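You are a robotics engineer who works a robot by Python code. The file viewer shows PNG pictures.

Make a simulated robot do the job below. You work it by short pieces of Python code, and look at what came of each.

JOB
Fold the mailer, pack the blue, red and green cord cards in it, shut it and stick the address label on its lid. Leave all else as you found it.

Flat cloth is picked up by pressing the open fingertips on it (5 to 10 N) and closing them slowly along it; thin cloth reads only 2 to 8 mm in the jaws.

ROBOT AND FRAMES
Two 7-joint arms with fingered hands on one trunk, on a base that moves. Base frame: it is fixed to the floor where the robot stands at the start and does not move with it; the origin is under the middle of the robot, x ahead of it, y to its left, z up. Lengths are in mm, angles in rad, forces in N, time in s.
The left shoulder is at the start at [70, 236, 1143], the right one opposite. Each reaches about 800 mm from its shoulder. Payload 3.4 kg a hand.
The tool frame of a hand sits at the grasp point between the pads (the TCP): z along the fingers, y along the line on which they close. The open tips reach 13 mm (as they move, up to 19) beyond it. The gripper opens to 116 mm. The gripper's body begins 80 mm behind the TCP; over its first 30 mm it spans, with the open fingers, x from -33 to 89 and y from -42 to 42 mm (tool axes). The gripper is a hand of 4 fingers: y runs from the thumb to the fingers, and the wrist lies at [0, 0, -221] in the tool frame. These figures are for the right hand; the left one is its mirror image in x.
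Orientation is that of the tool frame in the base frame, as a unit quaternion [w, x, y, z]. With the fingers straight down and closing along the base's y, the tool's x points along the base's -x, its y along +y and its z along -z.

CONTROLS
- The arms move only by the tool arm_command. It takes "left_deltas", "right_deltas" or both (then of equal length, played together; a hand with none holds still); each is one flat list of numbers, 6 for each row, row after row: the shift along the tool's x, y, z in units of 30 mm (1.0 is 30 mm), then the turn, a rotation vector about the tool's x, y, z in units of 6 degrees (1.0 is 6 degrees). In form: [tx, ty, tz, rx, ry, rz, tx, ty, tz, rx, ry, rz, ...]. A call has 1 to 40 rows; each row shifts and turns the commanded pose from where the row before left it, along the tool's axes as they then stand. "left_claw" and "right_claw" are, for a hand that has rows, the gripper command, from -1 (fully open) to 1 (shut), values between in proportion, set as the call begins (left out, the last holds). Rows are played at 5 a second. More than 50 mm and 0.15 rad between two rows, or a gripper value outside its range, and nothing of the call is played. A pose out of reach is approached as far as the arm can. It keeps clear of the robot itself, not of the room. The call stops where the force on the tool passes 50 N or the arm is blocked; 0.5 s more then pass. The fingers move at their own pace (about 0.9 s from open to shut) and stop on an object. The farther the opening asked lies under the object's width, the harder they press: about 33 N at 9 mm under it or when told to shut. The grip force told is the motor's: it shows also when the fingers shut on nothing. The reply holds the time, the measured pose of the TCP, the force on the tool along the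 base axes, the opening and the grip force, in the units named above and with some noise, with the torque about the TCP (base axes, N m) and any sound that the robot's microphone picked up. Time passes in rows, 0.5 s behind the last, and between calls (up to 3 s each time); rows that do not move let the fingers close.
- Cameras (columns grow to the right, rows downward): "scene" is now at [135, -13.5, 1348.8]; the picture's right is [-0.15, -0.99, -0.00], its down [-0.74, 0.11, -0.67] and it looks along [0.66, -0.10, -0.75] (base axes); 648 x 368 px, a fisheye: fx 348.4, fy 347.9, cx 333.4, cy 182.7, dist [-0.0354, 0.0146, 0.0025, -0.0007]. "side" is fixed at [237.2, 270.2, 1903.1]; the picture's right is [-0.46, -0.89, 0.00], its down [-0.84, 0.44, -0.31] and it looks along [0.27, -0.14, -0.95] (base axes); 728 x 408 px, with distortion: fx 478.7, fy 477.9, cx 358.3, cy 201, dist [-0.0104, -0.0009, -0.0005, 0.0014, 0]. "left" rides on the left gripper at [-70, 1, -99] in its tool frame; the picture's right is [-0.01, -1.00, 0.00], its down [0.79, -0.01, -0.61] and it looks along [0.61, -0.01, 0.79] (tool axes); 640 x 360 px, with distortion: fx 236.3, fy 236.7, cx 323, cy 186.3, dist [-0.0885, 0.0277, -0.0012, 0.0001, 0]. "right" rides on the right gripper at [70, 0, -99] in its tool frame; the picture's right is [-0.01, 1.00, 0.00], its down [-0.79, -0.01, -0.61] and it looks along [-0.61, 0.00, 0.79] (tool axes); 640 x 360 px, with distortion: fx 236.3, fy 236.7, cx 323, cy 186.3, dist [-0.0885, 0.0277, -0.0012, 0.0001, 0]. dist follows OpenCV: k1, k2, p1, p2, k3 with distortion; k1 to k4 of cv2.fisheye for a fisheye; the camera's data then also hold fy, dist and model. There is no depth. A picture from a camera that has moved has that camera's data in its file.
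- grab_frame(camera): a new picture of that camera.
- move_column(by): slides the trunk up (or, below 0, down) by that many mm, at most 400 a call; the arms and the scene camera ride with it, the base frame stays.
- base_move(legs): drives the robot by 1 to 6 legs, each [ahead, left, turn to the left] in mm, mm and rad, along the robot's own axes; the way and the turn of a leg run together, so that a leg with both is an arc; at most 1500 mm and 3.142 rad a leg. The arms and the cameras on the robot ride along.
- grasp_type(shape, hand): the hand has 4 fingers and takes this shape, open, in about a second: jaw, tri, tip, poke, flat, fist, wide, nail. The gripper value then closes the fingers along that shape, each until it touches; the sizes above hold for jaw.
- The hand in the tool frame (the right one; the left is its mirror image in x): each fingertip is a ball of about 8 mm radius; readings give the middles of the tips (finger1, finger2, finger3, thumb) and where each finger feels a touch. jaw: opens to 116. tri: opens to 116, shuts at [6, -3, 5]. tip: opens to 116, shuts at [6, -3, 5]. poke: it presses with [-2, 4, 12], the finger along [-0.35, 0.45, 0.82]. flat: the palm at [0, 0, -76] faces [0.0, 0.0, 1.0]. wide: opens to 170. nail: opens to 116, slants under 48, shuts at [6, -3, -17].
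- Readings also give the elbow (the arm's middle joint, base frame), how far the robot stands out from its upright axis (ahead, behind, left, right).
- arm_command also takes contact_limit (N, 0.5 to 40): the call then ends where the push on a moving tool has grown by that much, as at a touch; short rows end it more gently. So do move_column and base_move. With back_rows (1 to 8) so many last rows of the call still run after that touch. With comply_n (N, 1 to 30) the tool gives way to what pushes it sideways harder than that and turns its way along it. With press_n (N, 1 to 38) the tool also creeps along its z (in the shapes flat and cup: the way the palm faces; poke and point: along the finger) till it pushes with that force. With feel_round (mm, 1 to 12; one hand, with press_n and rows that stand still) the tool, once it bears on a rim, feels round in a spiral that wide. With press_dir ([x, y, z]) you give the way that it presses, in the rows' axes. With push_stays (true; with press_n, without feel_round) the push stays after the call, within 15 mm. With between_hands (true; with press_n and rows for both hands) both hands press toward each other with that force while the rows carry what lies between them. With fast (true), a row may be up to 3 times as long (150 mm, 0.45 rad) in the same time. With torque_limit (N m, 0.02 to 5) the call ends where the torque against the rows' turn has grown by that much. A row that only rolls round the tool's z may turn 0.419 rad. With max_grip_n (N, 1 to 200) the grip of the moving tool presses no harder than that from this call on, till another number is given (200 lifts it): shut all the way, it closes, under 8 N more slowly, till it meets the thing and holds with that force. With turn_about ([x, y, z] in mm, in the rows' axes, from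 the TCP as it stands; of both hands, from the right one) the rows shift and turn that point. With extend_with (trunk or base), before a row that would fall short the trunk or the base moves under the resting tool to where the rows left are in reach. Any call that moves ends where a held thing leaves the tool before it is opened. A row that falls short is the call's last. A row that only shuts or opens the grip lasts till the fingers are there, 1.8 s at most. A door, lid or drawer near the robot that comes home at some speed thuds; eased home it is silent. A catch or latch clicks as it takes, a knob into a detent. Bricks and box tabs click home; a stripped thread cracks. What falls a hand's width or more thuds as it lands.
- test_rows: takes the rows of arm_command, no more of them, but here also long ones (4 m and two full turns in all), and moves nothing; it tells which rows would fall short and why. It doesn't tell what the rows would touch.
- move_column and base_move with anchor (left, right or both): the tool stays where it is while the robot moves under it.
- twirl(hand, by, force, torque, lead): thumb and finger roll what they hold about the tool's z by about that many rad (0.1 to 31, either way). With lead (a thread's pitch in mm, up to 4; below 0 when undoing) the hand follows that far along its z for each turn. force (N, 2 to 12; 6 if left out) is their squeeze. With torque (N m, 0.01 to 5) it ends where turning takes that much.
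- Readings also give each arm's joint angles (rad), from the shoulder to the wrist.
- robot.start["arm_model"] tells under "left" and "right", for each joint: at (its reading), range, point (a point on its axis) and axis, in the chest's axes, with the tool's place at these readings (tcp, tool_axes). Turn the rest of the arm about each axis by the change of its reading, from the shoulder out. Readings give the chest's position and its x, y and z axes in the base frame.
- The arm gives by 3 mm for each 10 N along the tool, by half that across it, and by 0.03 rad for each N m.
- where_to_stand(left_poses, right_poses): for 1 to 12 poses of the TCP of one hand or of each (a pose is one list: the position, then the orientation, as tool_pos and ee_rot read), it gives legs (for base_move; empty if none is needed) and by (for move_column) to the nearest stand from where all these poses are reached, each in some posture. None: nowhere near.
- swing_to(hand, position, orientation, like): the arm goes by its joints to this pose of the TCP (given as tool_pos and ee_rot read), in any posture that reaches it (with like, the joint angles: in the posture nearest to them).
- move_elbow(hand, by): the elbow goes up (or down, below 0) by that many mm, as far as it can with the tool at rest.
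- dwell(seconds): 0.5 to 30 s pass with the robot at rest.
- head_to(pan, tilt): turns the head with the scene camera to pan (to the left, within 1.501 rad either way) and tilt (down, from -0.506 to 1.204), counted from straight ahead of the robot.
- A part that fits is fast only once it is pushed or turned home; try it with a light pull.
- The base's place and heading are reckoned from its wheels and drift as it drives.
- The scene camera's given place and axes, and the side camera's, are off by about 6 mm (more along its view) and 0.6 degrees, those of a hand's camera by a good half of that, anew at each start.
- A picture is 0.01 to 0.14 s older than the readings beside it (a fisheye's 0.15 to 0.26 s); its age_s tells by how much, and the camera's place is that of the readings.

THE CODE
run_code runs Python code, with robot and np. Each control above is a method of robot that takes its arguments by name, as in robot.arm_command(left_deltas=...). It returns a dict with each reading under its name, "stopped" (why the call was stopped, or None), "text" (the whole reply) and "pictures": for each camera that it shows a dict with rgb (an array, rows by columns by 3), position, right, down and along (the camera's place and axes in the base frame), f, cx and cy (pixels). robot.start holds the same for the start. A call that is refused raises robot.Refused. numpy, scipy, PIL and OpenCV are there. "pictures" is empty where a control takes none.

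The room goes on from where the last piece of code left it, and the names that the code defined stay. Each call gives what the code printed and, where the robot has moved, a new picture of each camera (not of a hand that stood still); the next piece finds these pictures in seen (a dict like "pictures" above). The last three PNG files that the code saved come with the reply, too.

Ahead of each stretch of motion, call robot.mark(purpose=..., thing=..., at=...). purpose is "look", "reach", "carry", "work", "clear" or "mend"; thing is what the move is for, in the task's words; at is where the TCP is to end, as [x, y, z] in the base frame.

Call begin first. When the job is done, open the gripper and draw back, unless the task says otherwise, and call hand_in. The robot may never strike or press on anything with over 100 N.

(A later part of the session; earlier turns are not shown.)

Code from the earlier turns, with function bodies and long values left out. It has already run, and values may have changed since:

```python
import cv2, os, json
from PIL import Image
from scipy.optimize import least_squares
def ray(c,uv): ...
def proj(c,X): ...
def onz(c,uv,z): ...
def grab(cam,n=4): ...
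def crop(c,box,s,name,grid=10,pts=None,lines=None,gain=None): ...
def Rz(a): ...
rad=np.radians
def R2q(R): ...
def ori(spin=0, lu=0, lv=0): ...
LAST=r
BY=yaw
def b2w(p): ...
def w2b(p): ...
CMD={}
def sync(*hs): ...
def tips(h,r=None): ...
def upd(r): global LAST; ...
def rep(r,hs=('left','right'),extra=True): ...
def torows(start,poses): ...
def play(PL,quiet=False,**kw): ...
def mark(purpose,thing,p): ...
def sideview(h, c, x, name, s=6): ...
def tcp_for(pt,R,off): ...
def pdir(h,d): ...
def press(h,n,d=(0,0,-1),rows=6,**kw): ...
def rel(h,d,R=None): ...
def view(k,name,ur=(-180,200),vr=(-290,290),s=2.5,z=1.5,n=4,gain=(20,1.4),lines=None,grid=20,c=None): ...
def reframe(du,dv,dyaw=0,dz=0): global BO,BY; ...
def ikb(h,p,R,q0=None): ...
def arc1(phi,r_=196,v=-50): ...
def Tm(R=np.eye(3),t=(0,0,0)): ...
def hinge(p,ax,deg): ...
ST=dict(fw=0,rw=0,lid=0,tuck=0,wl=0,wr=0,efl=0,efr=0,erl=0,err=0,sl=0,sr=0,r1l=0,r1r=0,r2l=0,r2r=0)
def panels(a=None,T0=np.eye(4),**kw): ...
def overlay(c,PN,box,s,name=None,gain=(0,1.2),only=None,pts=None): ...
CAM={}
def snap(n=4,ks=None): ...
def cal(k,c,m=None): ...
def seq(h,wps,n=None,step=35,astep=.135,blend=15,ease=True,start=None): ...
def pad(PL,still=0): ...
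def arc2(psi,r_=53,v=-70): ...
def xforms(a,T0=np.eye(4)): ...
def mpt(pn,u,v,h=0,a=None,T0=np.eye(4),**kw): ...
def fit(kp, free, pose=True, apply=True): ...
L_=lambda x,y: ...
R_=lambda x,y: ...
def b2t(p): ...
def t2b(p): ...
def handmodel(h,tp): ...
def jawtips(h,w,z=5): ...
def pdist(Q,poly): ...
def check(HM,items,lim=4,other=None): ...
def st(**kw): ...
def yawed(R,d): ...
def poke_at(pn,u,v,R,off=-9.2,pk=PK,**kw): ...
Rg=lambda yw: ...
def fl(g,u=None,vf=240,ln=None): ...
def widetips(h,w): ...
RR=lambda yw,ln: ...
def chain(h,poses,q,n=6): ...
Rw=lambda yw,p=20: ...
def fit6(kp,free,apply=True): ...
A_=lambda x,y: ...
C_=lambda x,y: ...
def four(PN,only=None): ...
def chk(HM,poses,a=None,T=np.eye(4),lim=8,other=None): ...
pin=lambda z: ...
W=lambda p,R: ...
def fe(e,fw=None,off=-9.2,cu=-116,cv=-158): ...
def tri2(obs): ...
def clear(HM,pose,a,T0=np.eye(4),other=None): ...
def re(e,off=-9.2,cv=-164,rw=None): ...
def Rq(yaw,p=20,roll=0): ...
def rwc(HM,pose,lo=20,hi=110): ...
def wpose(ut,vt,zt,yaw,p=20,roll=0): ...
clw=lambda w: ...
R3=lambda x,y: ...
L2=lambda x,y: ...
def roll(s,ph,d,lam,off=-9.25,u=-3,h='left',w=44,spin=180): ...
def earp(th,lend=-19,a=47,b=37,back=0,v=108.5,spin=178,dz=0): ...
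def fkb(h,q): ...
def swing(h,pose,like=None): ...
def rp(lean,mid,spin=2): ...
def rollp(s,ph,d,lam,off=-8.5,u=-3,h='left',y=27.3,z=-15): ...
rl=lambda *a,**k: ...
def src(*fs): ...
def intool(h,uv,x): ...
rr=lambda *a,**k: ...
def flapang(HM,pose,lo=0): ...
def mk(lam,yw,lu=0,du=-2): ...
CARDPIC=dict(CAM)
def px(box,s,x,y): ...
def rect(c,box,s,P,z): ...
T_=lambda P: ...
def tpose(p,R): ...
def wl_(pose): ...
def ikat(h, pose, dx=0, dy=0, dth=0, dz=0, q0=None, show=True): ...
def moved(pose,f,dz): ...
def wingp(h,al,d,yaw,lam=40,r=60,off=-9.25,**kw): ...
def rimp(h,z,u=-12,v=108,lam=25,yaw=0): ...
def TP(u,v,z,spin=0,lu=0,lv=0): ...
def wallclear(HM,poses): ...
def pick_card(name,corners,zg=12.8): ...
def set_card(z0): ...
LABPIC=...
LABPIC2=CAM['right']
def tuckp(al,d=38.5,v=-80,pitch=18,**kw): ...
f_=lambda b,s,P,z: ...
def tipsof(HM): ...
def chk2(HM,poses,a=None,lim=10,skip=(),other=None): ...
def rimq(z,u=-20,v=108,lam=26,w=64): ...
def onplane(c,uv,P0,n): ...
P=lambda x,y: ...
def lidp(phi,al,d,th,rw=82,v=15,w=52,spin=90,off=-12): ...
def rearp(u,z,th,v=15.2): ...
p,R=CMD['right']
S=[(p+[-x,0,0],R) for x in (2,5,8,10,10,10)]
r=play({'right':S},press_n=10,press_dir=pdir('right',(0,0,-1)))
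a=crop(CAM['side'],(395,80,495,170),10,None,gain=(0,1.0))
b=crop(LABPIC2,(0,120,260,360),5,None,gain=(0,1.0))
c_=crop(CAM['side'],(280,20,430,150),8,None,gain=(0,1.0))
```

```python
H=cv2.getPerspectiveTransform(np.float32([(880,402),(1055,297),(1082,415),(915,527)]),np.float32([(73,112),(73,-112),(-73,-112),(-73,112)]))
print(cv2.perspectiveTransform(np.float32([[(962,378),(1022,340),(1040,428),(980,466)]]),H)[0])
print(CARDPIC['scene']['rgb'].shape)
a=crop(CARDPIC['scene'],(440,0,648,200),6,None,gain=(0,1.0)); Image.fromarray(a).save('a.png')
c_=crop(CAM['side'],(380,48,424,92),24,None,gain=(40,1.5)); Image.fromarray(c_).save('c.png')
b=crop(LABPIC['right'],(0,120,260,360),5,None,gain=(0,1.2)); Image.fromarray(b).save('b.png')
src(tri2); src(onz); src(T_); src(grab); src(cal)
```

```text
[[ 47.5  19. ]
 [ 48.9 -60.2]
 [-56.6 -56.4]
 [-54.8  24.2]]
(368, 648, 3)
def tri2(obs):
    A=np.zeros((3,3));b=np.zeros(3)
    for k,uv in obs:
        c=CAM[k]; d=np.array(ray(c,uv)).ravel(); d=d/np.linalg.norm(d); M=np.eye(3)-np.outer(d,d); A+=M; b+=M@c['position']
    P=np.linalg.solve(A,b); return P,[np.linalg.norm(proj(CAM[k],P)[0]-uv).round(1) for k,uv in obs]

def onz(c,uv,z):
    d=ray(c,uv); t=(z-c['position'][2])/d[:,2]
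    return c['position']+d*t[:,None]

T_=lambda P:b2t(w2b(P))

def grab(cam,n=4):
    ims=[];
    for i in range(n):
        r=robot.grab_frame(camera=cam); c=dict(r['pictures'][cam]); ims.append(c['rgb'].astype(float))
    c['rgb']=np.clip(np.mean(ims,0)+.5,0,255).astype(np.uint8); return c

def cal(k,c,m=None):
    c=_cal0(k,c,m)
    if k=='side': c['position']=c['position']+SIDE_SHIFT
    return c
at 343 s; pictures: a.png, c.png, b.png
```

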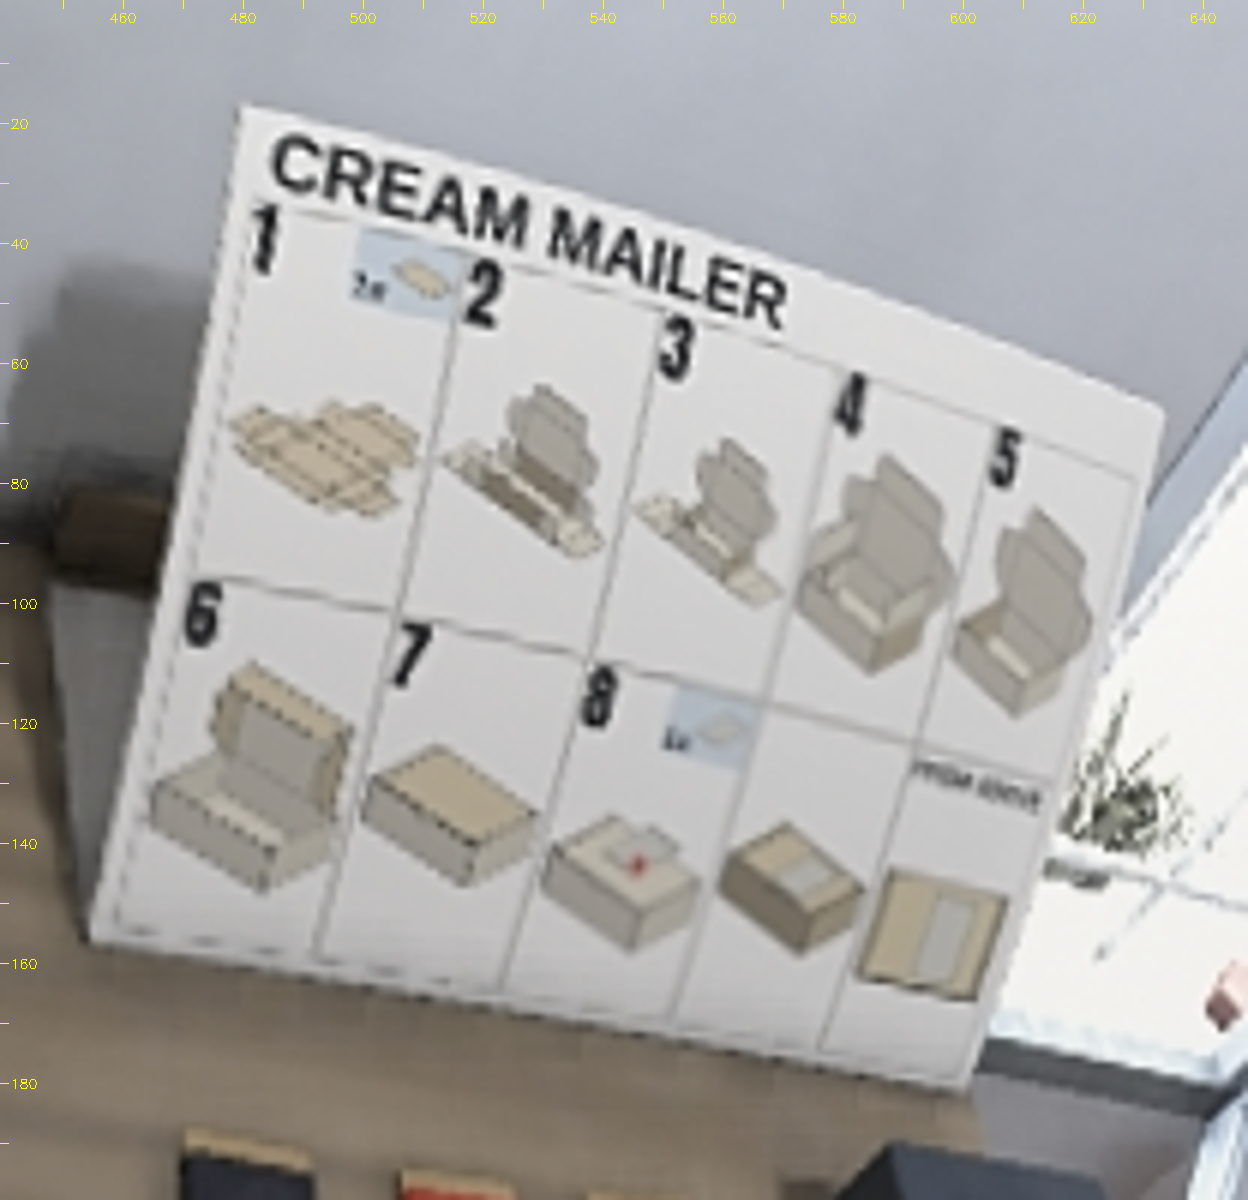

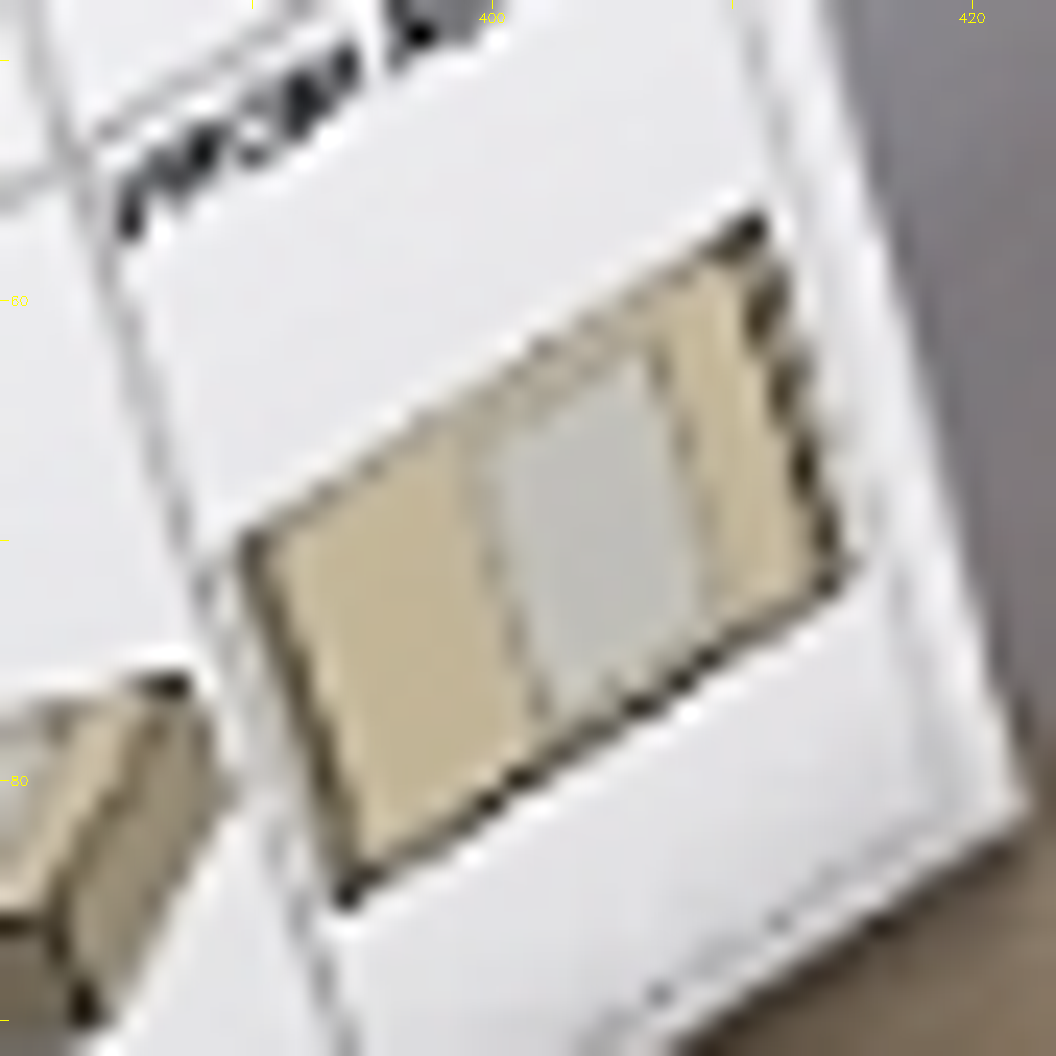

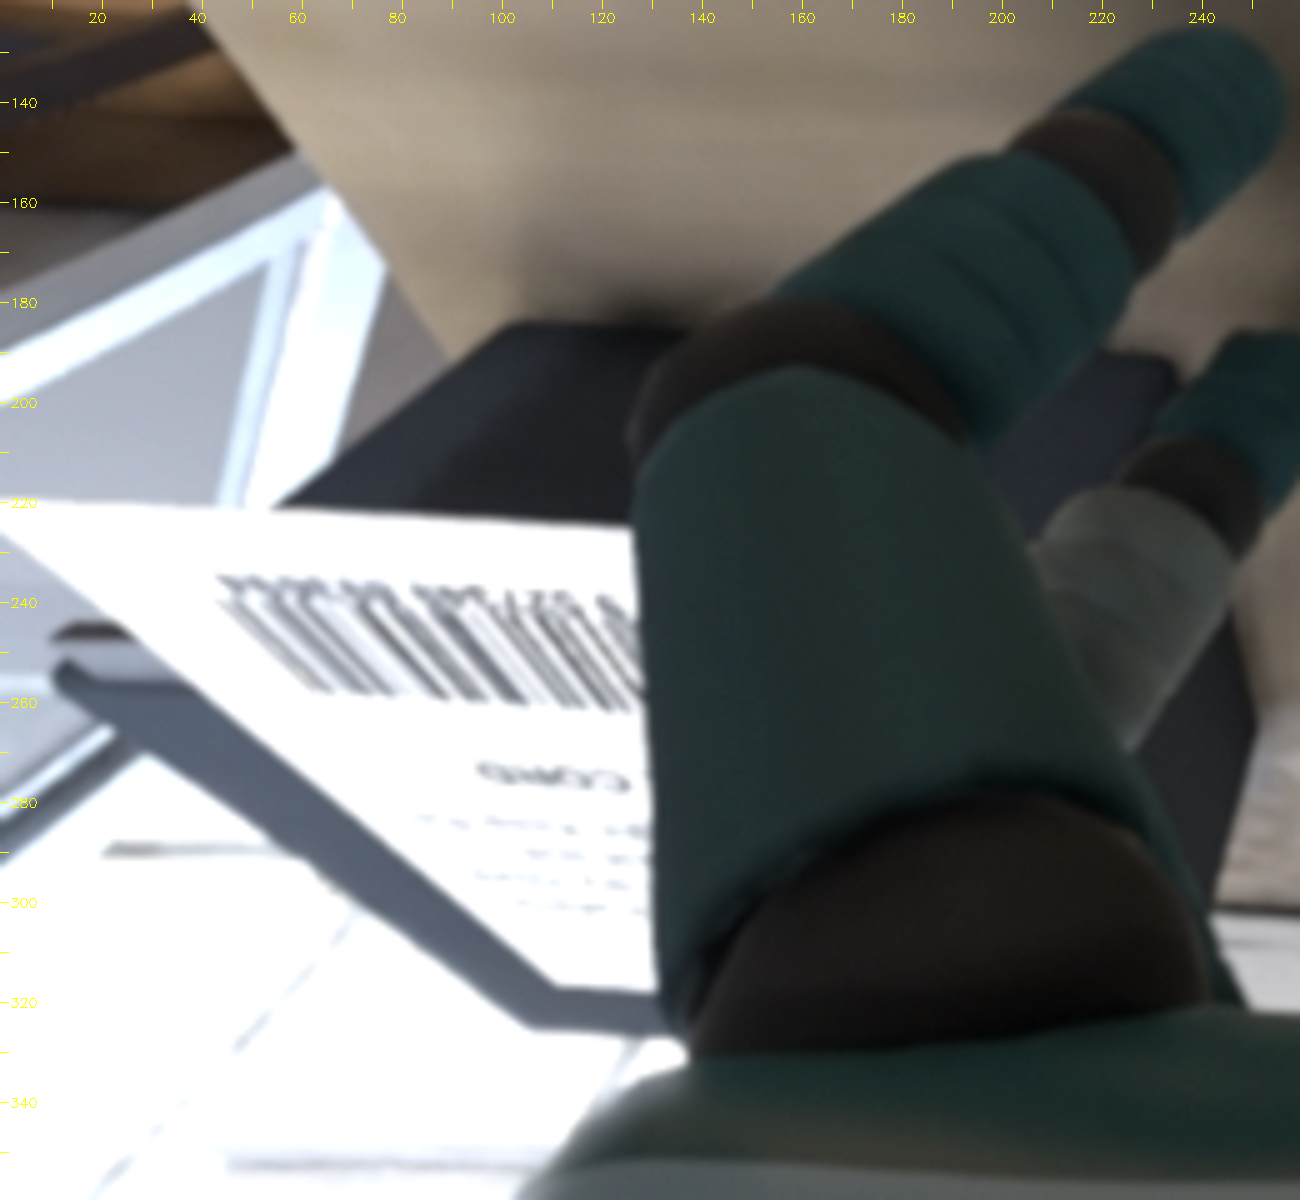

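```python
cS=CAM['side']; c1=LABPIC['right']; c2=LABPIC2
sp=lambda x,y:np.array([395+x/10-.5,80+y/10-.5]); hp=lambda x,y:np.array([x/5-.5,120+y/5-.5])
def corners(x):
    u,v,z,yaw,L,W=x[:6]; return {k:np.array([u,v,z])+Rz(rad(yaw))@[a*L,b*W/2,0] for k,(a,b) in dict(FL=(0,1),FR=(0,-1),BL=(1,1),BR=(1,-1)).items()}
def f(x):
    C={k:b2w(p) for k,p in corners(x).items()}; r=[]
    for k,p in dict(FL=(555,736),FR=(792,568),BL=(260,394),BR=(497,229)).items(): r+=list((proj(cS,C[k]+[x[6],x[7],0])[0]-sp(*p))*2.3)
    r+=list((proj(c2,C['FL'])[0]-hp(385,907))*.5)+list((proj(c1,C['BR'])[0]-hp(555,987))*.9)
    for c,a,b,ps in ((c1,'FL','FR',[(5,499),(270,508),(630,524)]),(c1,'FR','BR',[(5,537),(190,685)]),(c2,'FL','FR',[(5,903)]),(c2,'FL','BL',[(600,1092)])):
        n=np.cross(C[a]-c['position'],C[b]-c['position']); n/=np.linalg.norm(n)
        for p in ps: d=ray(c,hp(*p)).ravel(); r.append(150*n@d/np.linalg.norm(d))
    return np.r_[r,x[6:]*.25]
p0=w2b((562,-172,834))
s=least_squares(f,np.r_[p0,4,115,78,0,0]); print(s.x,np.round(s.fun,1)); LB=s.x[:6].copy()
print({k:(p,b2t(p)) for k,p in corners(LB).items()})
for nm,p in dict(barL=(450,686),barR=(752,487),prFL=(405,678),prFR=(765,430),prBL=(130,370)).items():
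    print(nm,[w2b(onz(cS,sp(*p),764+z)[0])-[*w2b(b2w((0,0,0))+[s.x[6],s.x[7],0])[:2],0] for z in (LB[2]-1,)])
print('bar R in hand cam',[w2b(onz(c1,hp(*p),764+LB[2]-1)[0]) for p in [(50,640),(140,642),(55,680),(190,685)]],'bar L',[w2b(onz(c2,hp(*p),764+LB[2]-1)[0]) for p in [(550,1038),(690,1043),(610,1078)]])
print('printer foot',[w2b(onz(c2,hp(*p),764)[0]) for p in [(300,485),(700,500)]],[w2b(onz(c1,hp(*p),764)[0]) for p in [(520,322),(700,330)]])
print(w2b(LAST['chest position']),LAST['robot x, y, heading'],[ (k,LAST[k]) for k in LAST if 'stands' in k or 'travel' in k])
```

```text
[  25.5 -664.    73.7    4.1  115.1   76.2    2.4    1.3] [-0.5 -0.   0.6  0.  -0.2 -0.5  0.3  0.7 -0.4  0.   0.4 -0.2  0.1  0.1  0.4 -0.4  0.   0.2  0.9  0.6  0.3]
{'FL': (array([  22.8, -626. ,   73.7]), array([ -75.2, -585.4,   73.7])), 'FR': (array([  28.2, -702.1,   73.7]), array([ -75.3, -661.6,   73.7])), 'BL': (array([ 137.6, -617.9,   73.7]), array([  39.9, -585.6,   73.7])), 'BR': (array([ 143. , -693.9,   73.7]), array([  39.8, -661.8,   73.7]))}
barL [array([  47.1, -612.9,   72.7])]
barR [array([  51.9, -706.7,   72.7])]
prFL [array([  54.6, -604.8,   72.7])]
prFR [array([  62.9, -718.6,   72.7])]
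prBL [array([ 160. , -594.4,   72.7])]
bar R in hand cam [array([  54.1, -711.1,   72.7]), array([  53.5, -701.9,   72.7]), array([  62.4, -716.1,   72.7]), array([  62. , -701.9,   72.7])] bar L [array([  50.8, -626.6,   72.7]), array([  49.3, -613.2,   72.7]), array([  60.3, -625.1,   72.7])]
printer foot [array([  63.8, -719.6,    0. ]), array([  58.1, -658.8,    0. ])] [array([  63.2, -717.2,    0. ]), array([  60.7, -684.8,    0. ])]
[-397.3 -153.7  375. ] [99.3, 300.3, 0.141] [('trunk travel left (down, up)', [-646.0, 294.0]), ('stands out', [447.0, 263.0, 567.0, 297.0])]
at 343 s; pictures: none, as the robot has not moved
```

```python
def pinch(pt,pitch,yaw,spin=90):
    R=yawed(ori(spin,-(90-pitch),0),yaw); return (tcp_for(pt,R,(0,0,5)),R)
ey=Rz(rad(LB[3]))@[1,0,0]; gp=LB[:3]+11*ey
PICK=pinch(gp,5,LB[3]); PLACE=pinch((60-104*np.cos(rad(23)),-19,69.5+104*np.sin(rad(23))),23,0)
print(PICK[0],PLACE[0])
q0=np.array(LAST['right_joint angles'])
poses=[('up',((-70,-40,140),ori(90,-10,0))),('mid',((-50,-330,170),ori(90,-50,0))),('pre',(PICK[0]+[-50,0,10],PICK[1])),('pick',PICK),('lift',(PICK[0]+[-20,0,50],PICK[1])),('mid',pinch((-30,-330,150),15,2)),('place',PLACE)]
q=chain('right',poses,q0)
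print({k:(v['range']) for k,v in enumerate(robot.start['arm_model']['right']['joints'])} if 'joints' in robot.start['arm_model']['right'] else robot.start['arm_model']['right'])
W=lambda ps:[float(x) for x in np.r_[b2w(ps[0]),R2q(Rz(BY)@ps[1])]]
r=robot.test_rows(right_deltas=torows(CMD['right'],[p for _,p in poses])); print(r['text'])
```

```text
[  31.5 -663.6   74.2] [-40.3 -19.  112.1]
up [1.56, 0.0, -1.62, 1.81, 1.39, -1.58, -1.26] err 0.0 0.0 elbow [ -43.7 -337.5  372.5] margin 0.4
mid [1.94, 0.46, -2.18, 2.51, 0.92, -1.74, -0.85] err 61.7 17.2 elbow [ -64.5 -467.2  453.3] margin 0.0
pre [0.64, 1.78, -1.94, 1.78, -1.65, -1.2, -0.0] err 0.0 0.0 elbow [-324.2 -658.   395.4] margin 0.63
pick [0.54, 1.68, -1.74, 1.68, -1.59, -1.1, 0.0] err 0.0 0.0 elbow [-302.2 -658.5  375.7] margin 0.83
lift [0.48, 1.88, -1.66, 1.87, -1.61, -1.09, 0.02] err 0.0 0.0 elbow [-325.1 -654.3  424.1] margin 0.65
mid [0.3, 1.14, -1.55, 2.51, -1.11, -1.54, -1.4] err 25.1 7.2 elbow [-257.1 -616.8  241.3] margin 0.0
place [0.08, -0.17, -1.33, 1.77, -1.1, -1.58, -1.98] err 0.0 0.0 elbow [-291.5 -307.6  112.3] margin 0.23
{'at': [1.06657, 1.33483, -0.6271, 2.15356, -1.41215, 2.00783, 2.36998], 'range': [[-1.15192, 2.96706], [-0.40143, 2.56563], [-2.56563, 2.56563], [0.03491, 2.51327], [-2.86234, 2.86234], [-2.00713, 2.00713], [-3.00197, 3.00197]], 'point': [[67.2, -168.0, 0.4], [67.2, -234.9, 0.5], [84.0, -314.7, -8.7], [148.8, -497.0, -17.5], [228.9, -454.9, 28.0], [359.0, -320.8, 115.7], [359.2, -320.8, 60.7]], 'axis': [[0.0, -1.0, 0.001], [-0.481, -0.0009, -0.8767], [0.205, -0.9724, -0.1115], [-0.4081, -0.1884, 0.8933], [0.63, 0.65, 0.4249], [-0.7169, 0.6972, -0.0036], [0.0039, -0.0012, -1.0]], 'slides': [False, False, False, False, False, False, False], 'tcp': [359.8, -321.0, -105.8], 'tool_axes':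 [[-1.0, -0.0002, -0.0039], [-0.0002, 1.0, -0.0012], [0.0039, -0.0012, -1.0]]}
Traceback (most recent call last):
  File "code186", line 11, in <module>
    r=robot.test_rows(right_deltas=torows(CMD['right'],[p for _,p in poses])); print(r['text'])
                                   ~~~~~~^^^^^^^^^^^^^^^^^^^^^^^^^^^^^^^^^^^
  File "code10", line 52, in torows
    out+=list(R.T@(p1-p)/30)+list(Rot.from_matrix(R.T@R1).as_rotvec()/rad(6)); p,R=p1,R1
                   ~~^~
TypeError: unsupported operand type(s) for -: 'tuple' and 'tuple'
at 343 s; pictures: none, as the robot has not moved
```

```python
def PS(p,R): return (np.array(p,float),R)
def trial(poses,start=None,n=3):
    cur=start or CMD['right']; S=[]
    for ps in poses: S+=seq('right',[ps],n=n,blend=0,ease=False,start=cur); cur=ps
    r=robot.test_rows(right_deltas=torows(CMD['right'],S)); print(len(S),r['text'][:900]); return r
PRE=(PICK[0]+[-48,-3,8],PICK[1])
out=[PS((-60,0,125),ori(90,0,0)),PS((20,-200,135),ori(90,-22,0)),PS((50,-400,125),ori(91,-48,0)),PS((10,-580,110),ori(93,-72,0)),PRE,PICK]
back=[PS(PICK[0]+[0,0,55],PICK[1]),pinch((70,-480,135),12,4),pinch((70,-300,140),18,4),pinch((30,-130,145),22,2),PLACE]
chain('right',[(str(i),p) for i,p in enumerate(out+back)],q0)
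r=trial(out+back)
```

```text
0 [1.48, -0.12, -1.58, 1.5, 1.48, -1.56, -1.45] err 0.0 0.0 elbow [ -52.4 -304.7  351.8] margin 0.28
1 [1.72, 0.6, -1.83, 2.2, 1.18, -1.41, -1.41] err 0.0 0.0 elbow [ -66.3 -497.9  404.6] margin 0.31
2 [1.43, 1.51, -1.9, 2.51, 0.32, -1.06, -1.7] err 8.3 0.8 elbow [-254.6 -651.7  360.7] margin 0.0
3 [1.11, 2.03, -2.06, 2.25, -1.27, -0.62, -0.61] err 0.0 0.0 elbow [-391.3 -646.1  407. ] margin 0.26
4 [0.67, 1.78, -1.95, 1.76, -1.65, -1.19, 0.01] err 0.0 0.0 elbow [-323.8 -658.2  392.7] margin 0.61
5 [0.55, 1.68, -1.75, 1.68, -1.59, -1.1, 0.0] err 0.0 0.0 elbow [-302.5 -658.6  375.5] margin 0.82
6 [0.52, 1.87, -1.63, 1.85, -1.6, -1.02, 0.02] err 0.0 0.0 elbow [-324.4 -655.   420.4] margin 0.66
7 [0.56, 1.73, -1.47, 2.35, -0.95, -0.9, -0.83] err 0.0 0.0 elbow [-302.6 -658.1  390.6] margin 0.16
8 [0.64, 1.11, -1.4, 2.47, -0.48, -1.34, -1.54] err 0.1 0.0 elbow [-207.1 -609.1  260.3] margin 0.05
9 [0.41, 0.28, -1.29, 2.19, -0.68, -1.68, -1.97] err 0.0 0.0 elbow [-196.4 -425.2  130.8] margin 0.32
10 [0.09, -0.17, -1.33, 1.77, -1.09, -1.59, -1.98] err 0.0 0.0 elbow [-288.7 -308.   112.4] margin 0.23
33 right hand would fall short: row 9, 10, 11, 12, 13, 14, 15, 16, 17, 18, 19, 20 (row 9: joint 4 at its end (1 is at the shoulder); short by 64.0 mm and 0.14 rad; another posture of the arm reaches the last pose; with extend_with the robot looks for a place from which the rows are in reach)
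right fingertips at the last pose, as now bent (base frame): [[441.0, 441.0, 839.0], [438.0, 479.0, 840.0], [465.0, 481.0, 900.0], [467.0, 444.0, 902.0]]
at 343 s; pictures: scene, side
```

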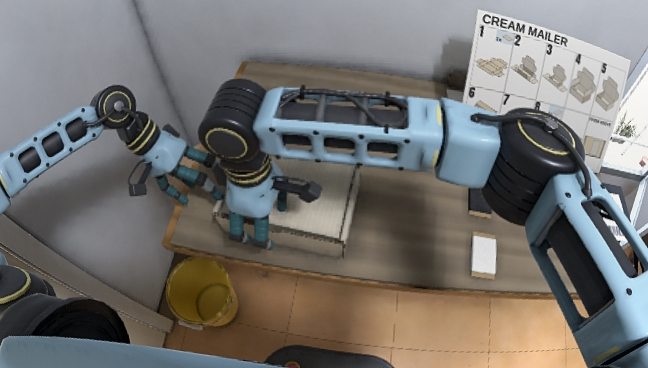

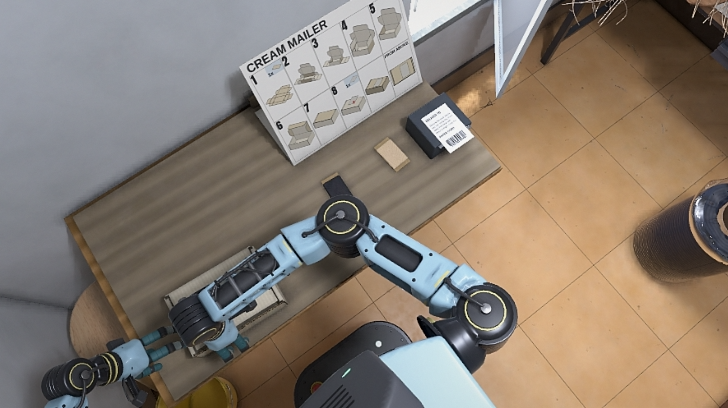

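```python
def low(ps,dz): return (ps[0]-[0,0,dz],ps[1])
out=[PS((10,-200,140),ori(90,-20,0)),PS((45,-400,118),ori(91,-45,0)),PS((5,-580,98),ori(93,-72,0)),PRE,PICK]
back=[PS(PICK[0]+[-4,0,45],PICK[1]),pinch((60,-480,122),10,4),pinch((60,-300,128),16,4),pinch((15,-130,140),21,2),PLACE]
for dz in (80,110):
    print('dz',dz)
    chain('right',[('c',CMD['right'])]+[(str(i),low(p,dz)) for i,p in enumerate(out+back)],q0)
    r=trial([low(p,dz) for p in out+back],n=4)
```

```text
dz 80
c [1.38, -0.18, -1.63, 1.4, 1.42, -1.51, -1.48] err 0.0 0.0 elbow [ -62.1 -288.7  323.3] margin 0.22
0 [1.51, 0.57, -1.88, 2.14, 0.98, -1.36, -1.39] err 0.0 0.0 elbow [ -63.5 -493.   352.3] margin 0.37
1 [1.17, 1.38, -1.92, 2.37, 0.06, -1.02, -1.51] err 0.0 0.0 elbow [-229.6 -642.4  336.9] margin 0.15
2 [0.67, 1.65, -1.91, 1.98, -1.28, -0.98, -0.48] err 0.0 0.0 elbow [-300.6 -658.3  365.4] margin 0.54
3 [0.38, 1.47, -1.81, 1.45, -1.56, -1.34, 0.02] err 0.0 0.0 elbow [-282.7 -651.5  321.3] margin 0.67
4 [0.36, 1.4, -1.66, 1.37, -1.57, -1.21, 0.04] err 0.0 0.0 elbow [-273.3 -646.2  304.5] margin 0.8
5 [0.33, 1.57, -1.59, 1.56, -1.58, -1.17, 0.0] err 0.0 0.0 elbow [-287.6 -656.   347.2] margin 0.84
6 [0.38, 1.45, -1.5, 2.05, -1.19, -1.05, -0.7] err 0.0 0.0 elbow [-272.3 -649.8  320.2] margin 0.46
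7 [0.43, 0.99, -1.45, 2.19, -0.8, -1.25, -1.35] err 0.0 0.0 elbow [-224.4 -591.7  219.8] margin 0.32
8 [0.31, 0.33, -1.39, 2.0, -0.82, -1.54, -1.74] err 0.0 0.0 elbow [-223.4 -440.4  122.4] margin 0.47
9 [0.12, -0.12, -1.38, 1.56, -1.06, -1.52, -1.73] err 0.0 0.0 elbow [-281.3 -321.5  109.7] margin 0.28
40 every row is in reach
right fingertips at the last pose, as now bent (base frame): [[439.0, 440.0, 759.0], [436.0, 478.0, 760.0], [463.0, 480.0, 820.0], [465.0, 443.0, 822.0]]
dz 110
c [1.38, -0.18, -1.63, 1.4, 1.42, -1.51, -1.48] err 0.0 0.0 elbow [ -62.1 -288.7  323.3] margin 0.22
0 [1.43, 0.56, -1.91, 2.1, 0.9, -1.33, -1.38] err 0.0 0.0 elbow [ -64.5 -489.5  333.4] margin 0.42
1 [1.08, 1.32, -1.91, 2.28, -0.03, -1.0, -1.44] err 0.0 0.0 elbow [-219.5 -636.5  323.8] margin 0.23
2 [0.59, 1.54, -1.88, 1.87, -1.28, -1.03, -0.45] err 0.0 0.0 elbow [-284.1 -655.   341.4] margin 0.65
3 [0.31, 1.35, -1.77, 1.31, -1.54, -1.37, 0.05] err 0.0 0.0 elbow [-276.3 -642.7  291.2] margin 0.64
4 [0.31, 1.28, -1.64, 1.21, -1.58, -1.23, 0.07] err 0.0 0.0 elbow [-267.2 -635.2  274.8] margin 0.77
5 [0.29, 1.46, -1.58, 1.44, -1.58, -1.2, 0.02] err 0.0 0.0 elbow [-280.3 -650.7  319.1] margin 0.81
6 [0.34, 1.36, -1.49, 1.94, -1.23, -1.07, -0.66] err 0.0 0.0 elbow [-266.9 -642.9  296.9] margin 0.58
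7 [0.39, 0.94, -1.45, 2.08, -0.87, -1.22, -1.3] err 0.0 0.0 elbow [-228.6 -583.2  206.9] margin 0.43
8 [0.29, 0.33, -1.41, 1.91, -0.85, -1.49, -1.66] err 0.0 0.0 elbow [-228.7 -440.3  120.5] margin 0.52
9 [0.14, -0.12, -1.4, 1.46, -1.05, -1.49, -1.63] err 0.0 0.0 elbow [-277.2 -321.3  110.3] margin 0.28
40 every row is in reach
right fingertips at the last pose, as now bent (base frame): [[438.0, 440.0, 729.0], [436.0, 478.0, 730.0], [463.0, 480.0, 790.0], [465.0, 443.0, 792.0]]
at 343 s; pictures: scene, side
```

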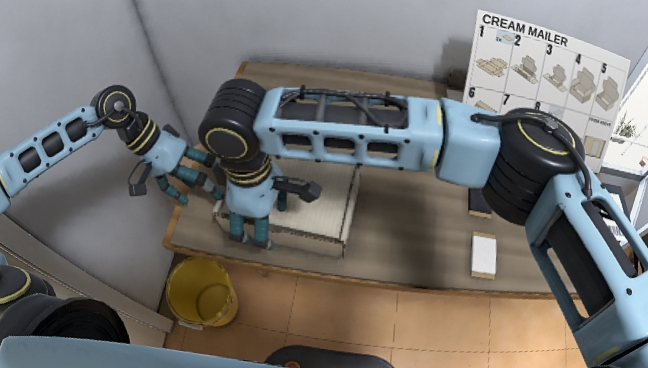

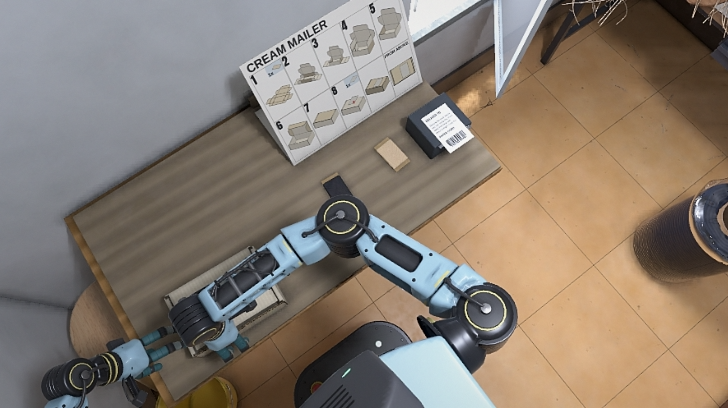

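```python
mark('clear','mailer: let go of its shut lid',CMD['right'][0]+[0,0,80])
r=upd(robot.move_column(by=80)); sync('left','right'); rep(r); print(w2b(LAST['chest position']))
ST.update(rw=86,lid=95,tuck=84,wl=90,wr=90)
snap(3); four(panels(),only=['lid','fw','rw','sl','sr'])
```

```text
t 344.2 stopped: None
  left p [-20.1 155.5 127.5] cmd-p [0. 0. 0.] ang 0.0 F [ 0.1  0.2 -0.6] w 83.2 g 0.0 q [0.72, 1.39, -1.04, 1.9, -1.34, 1.15, 1.88]
  right p [-65.8  15.6 156. ] cmd-p [0. 0. 0.] ang 0.0 F [-0.8 -1.3  0.4] w 51.2 g 0.0 q [1.36, -0.19, -1.61, 1.39, 1.42, -1.53, -1.49]
[-394.4 -151.7  453.3]
at 344 s; pictures: scene, right, left, side, a.png, b.png, c.png
```

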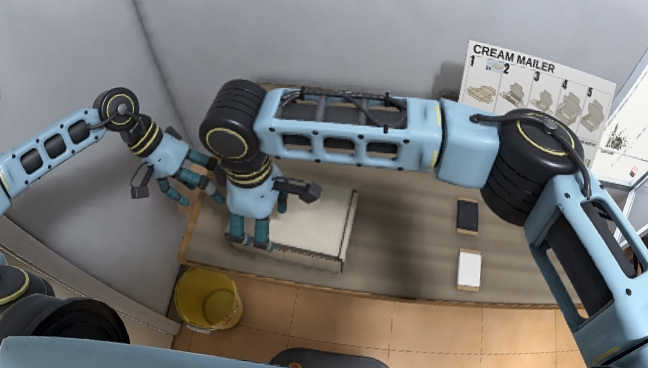

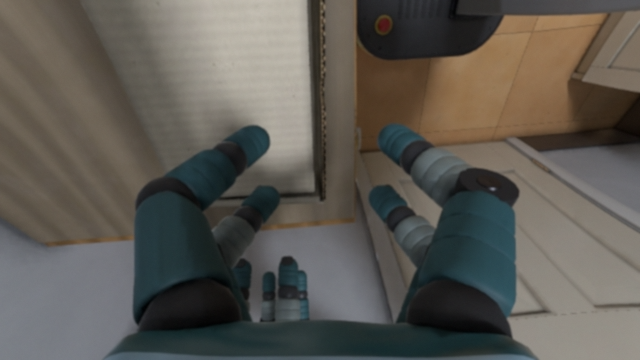

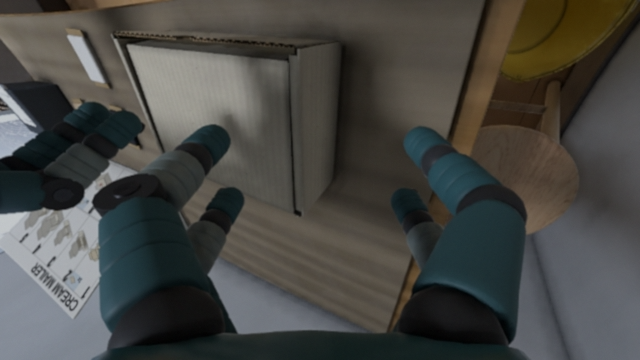

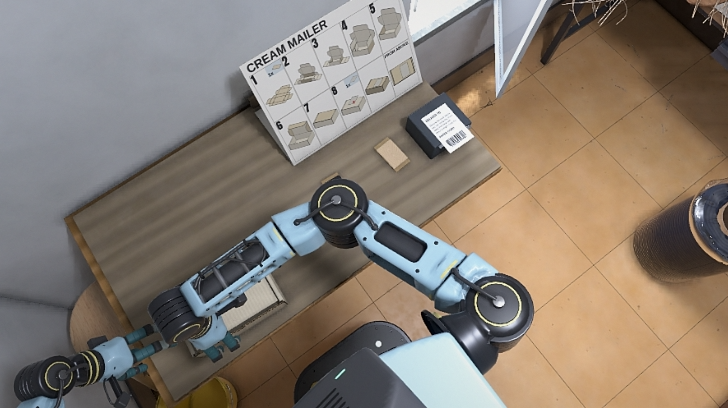

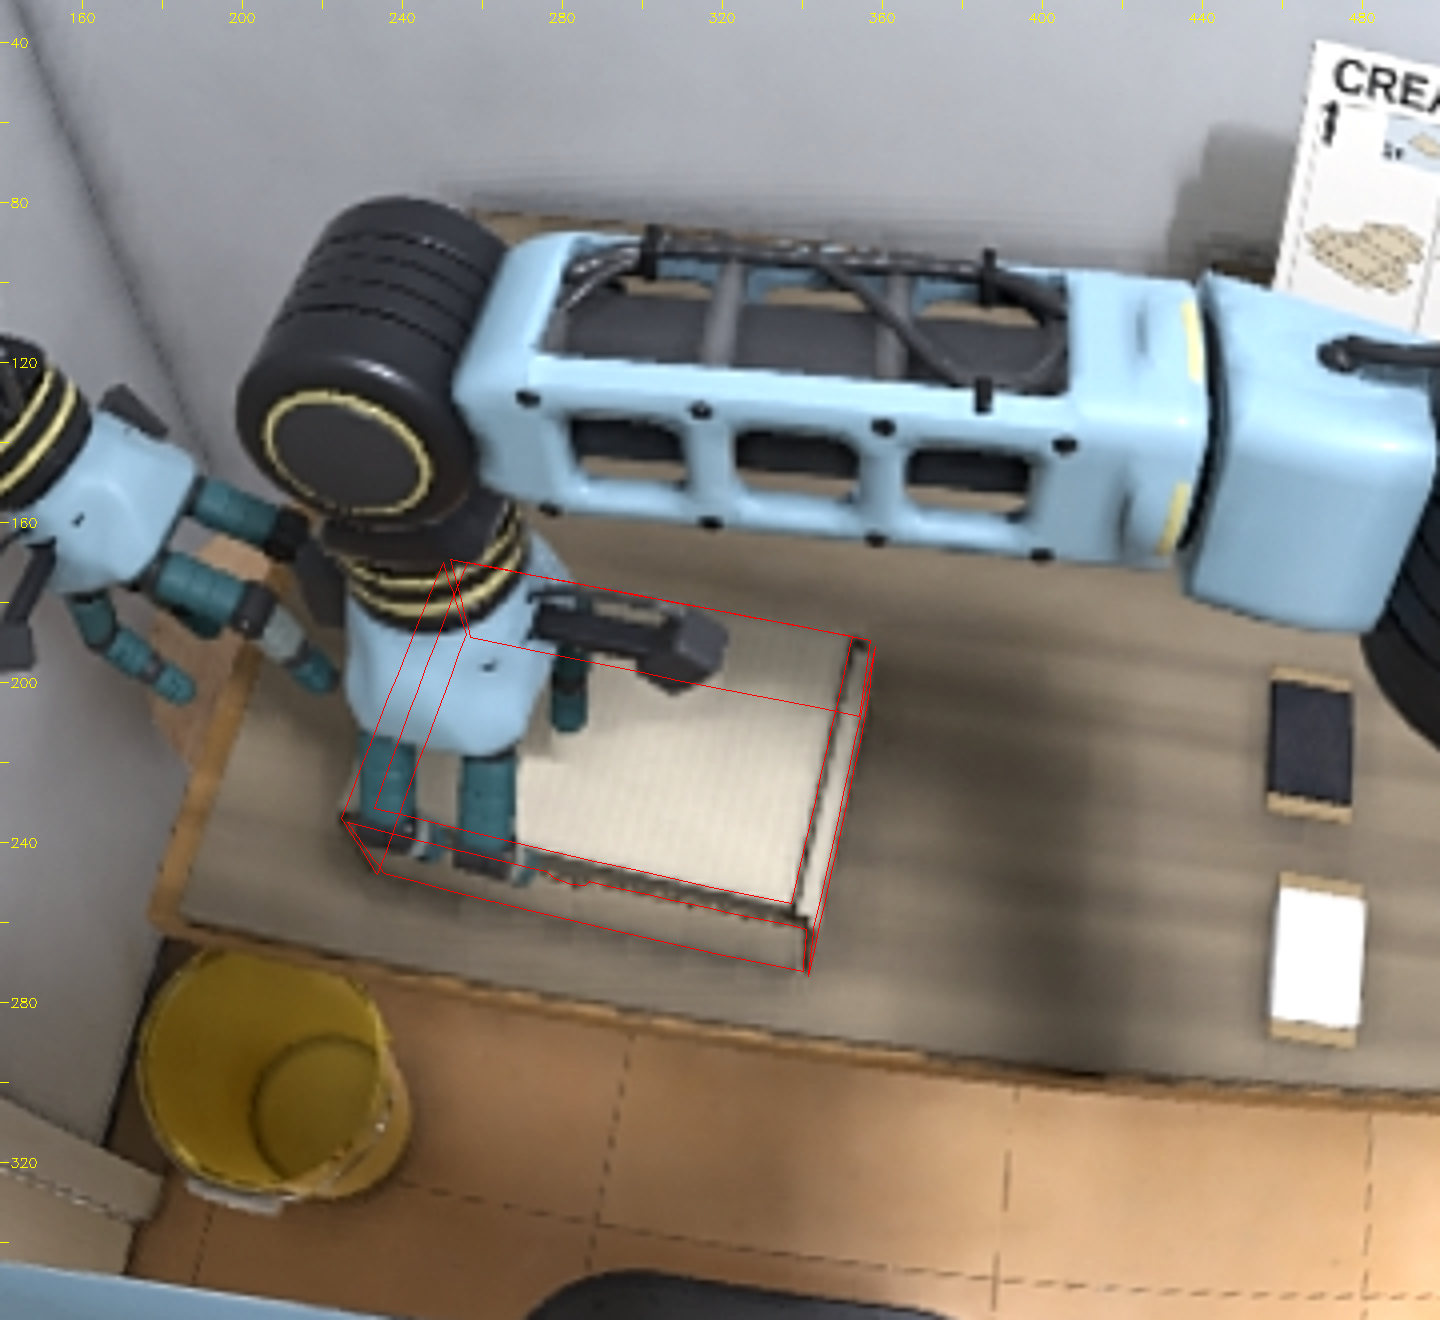

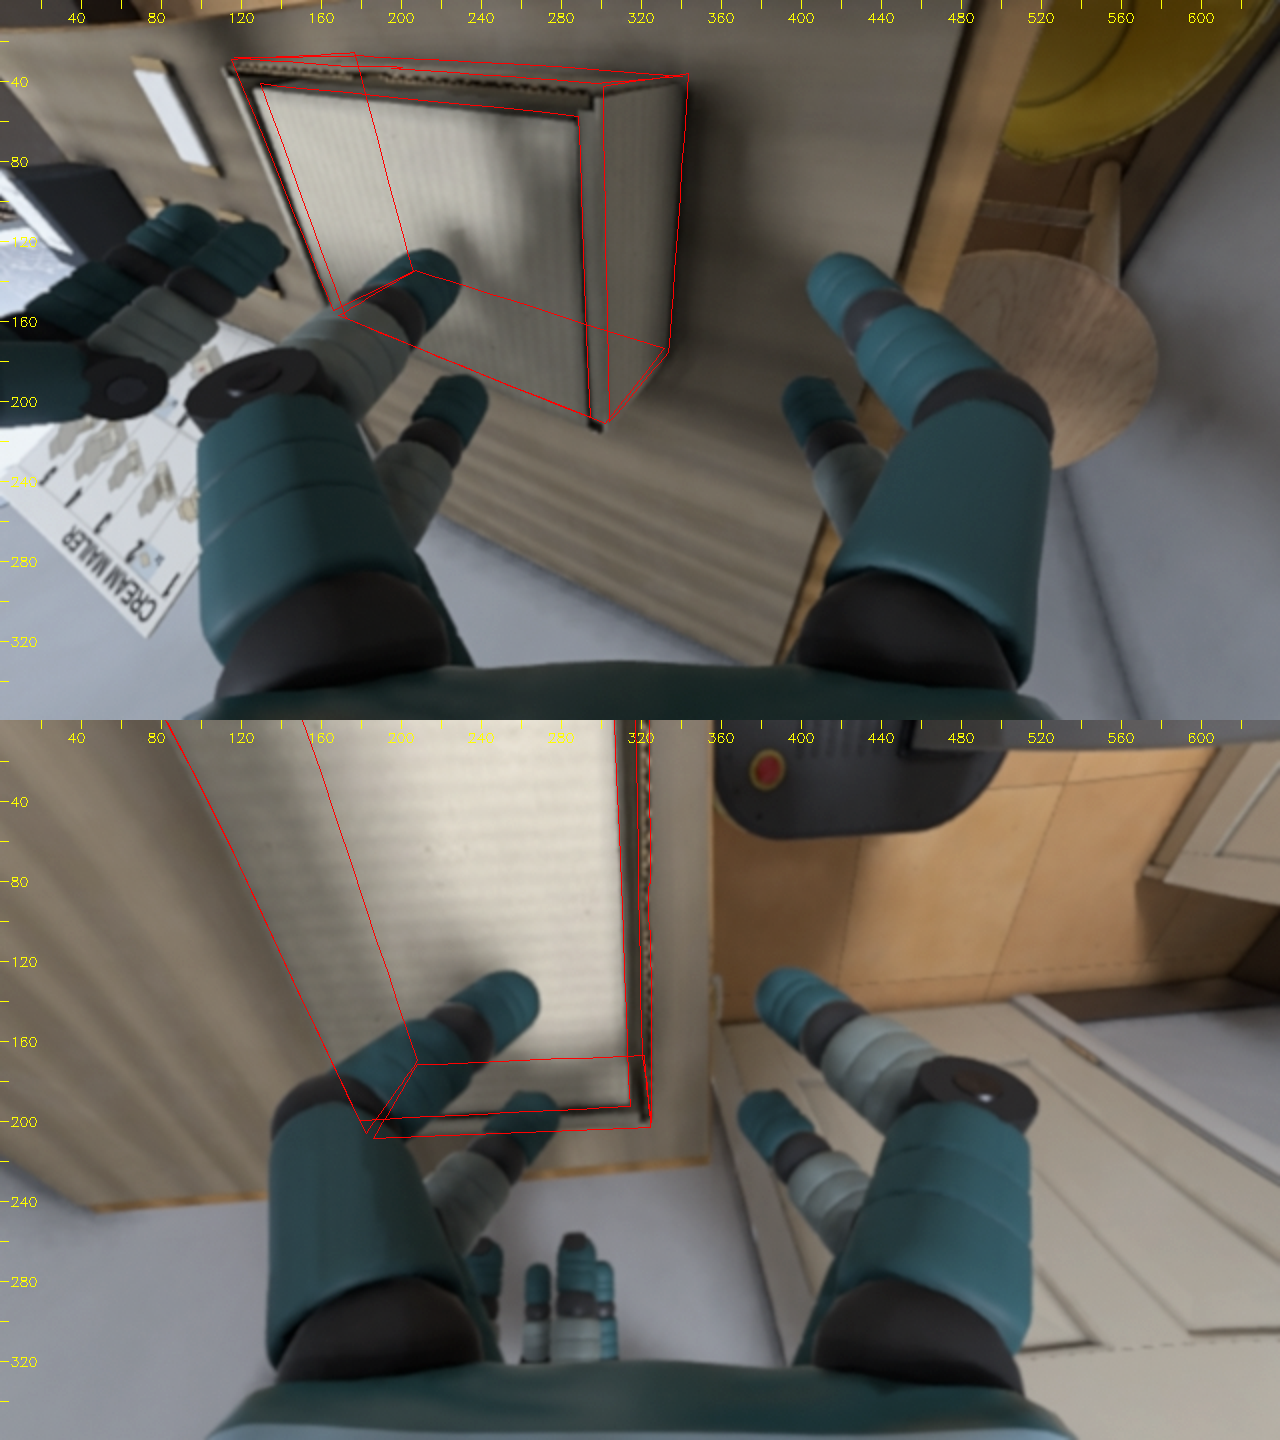

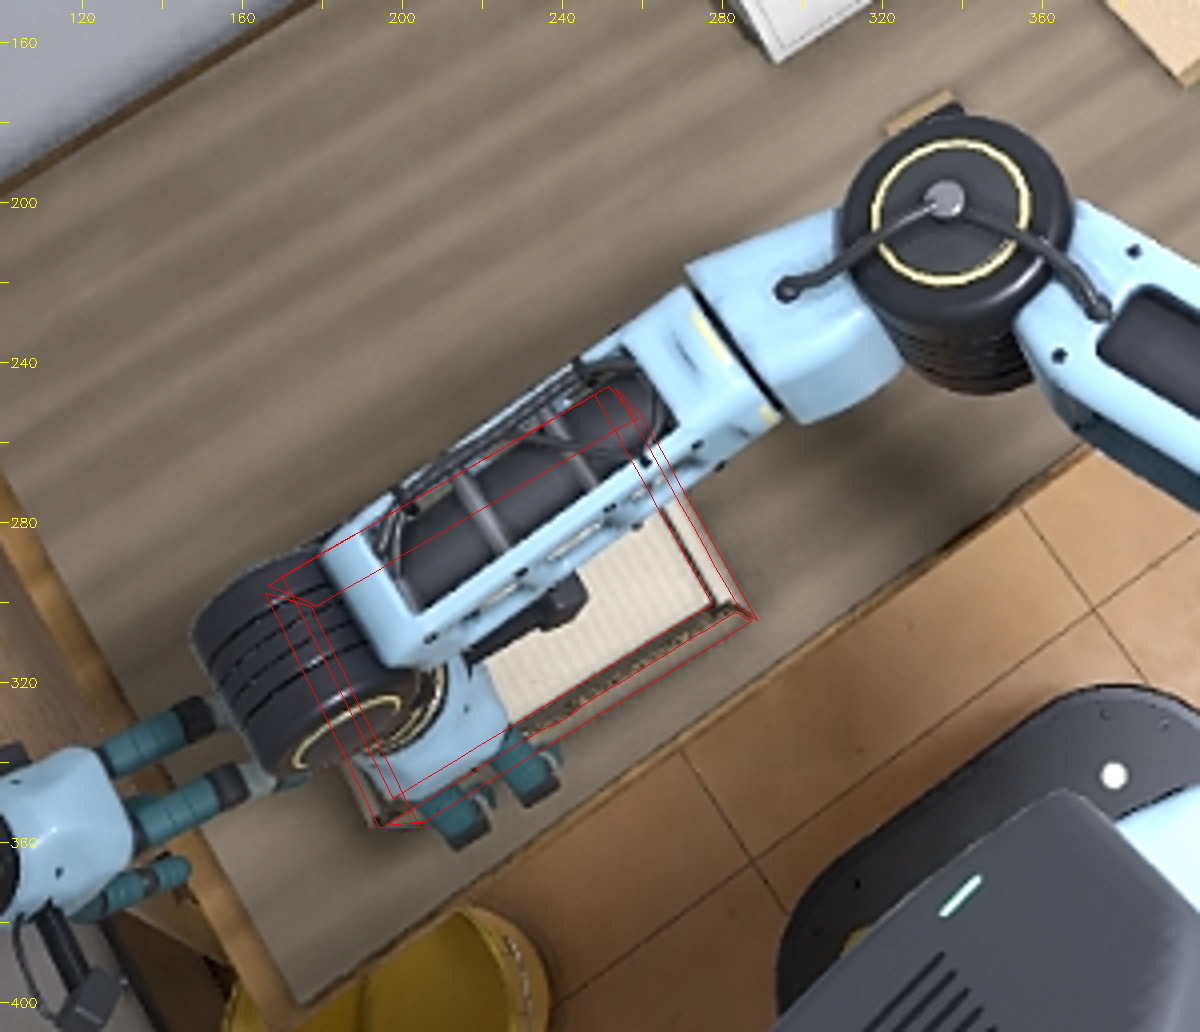

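```python
snap(6,['left','right'])
crop(CAM['left'],(100,15,360,230),5,'a.png',gain=(0,1.3)); crop(CAM['right'],(160,0,360,230),5,'b.png',gain=(0,1.1))
```

```text
at 344 s; pictures: a.png, b.png
```

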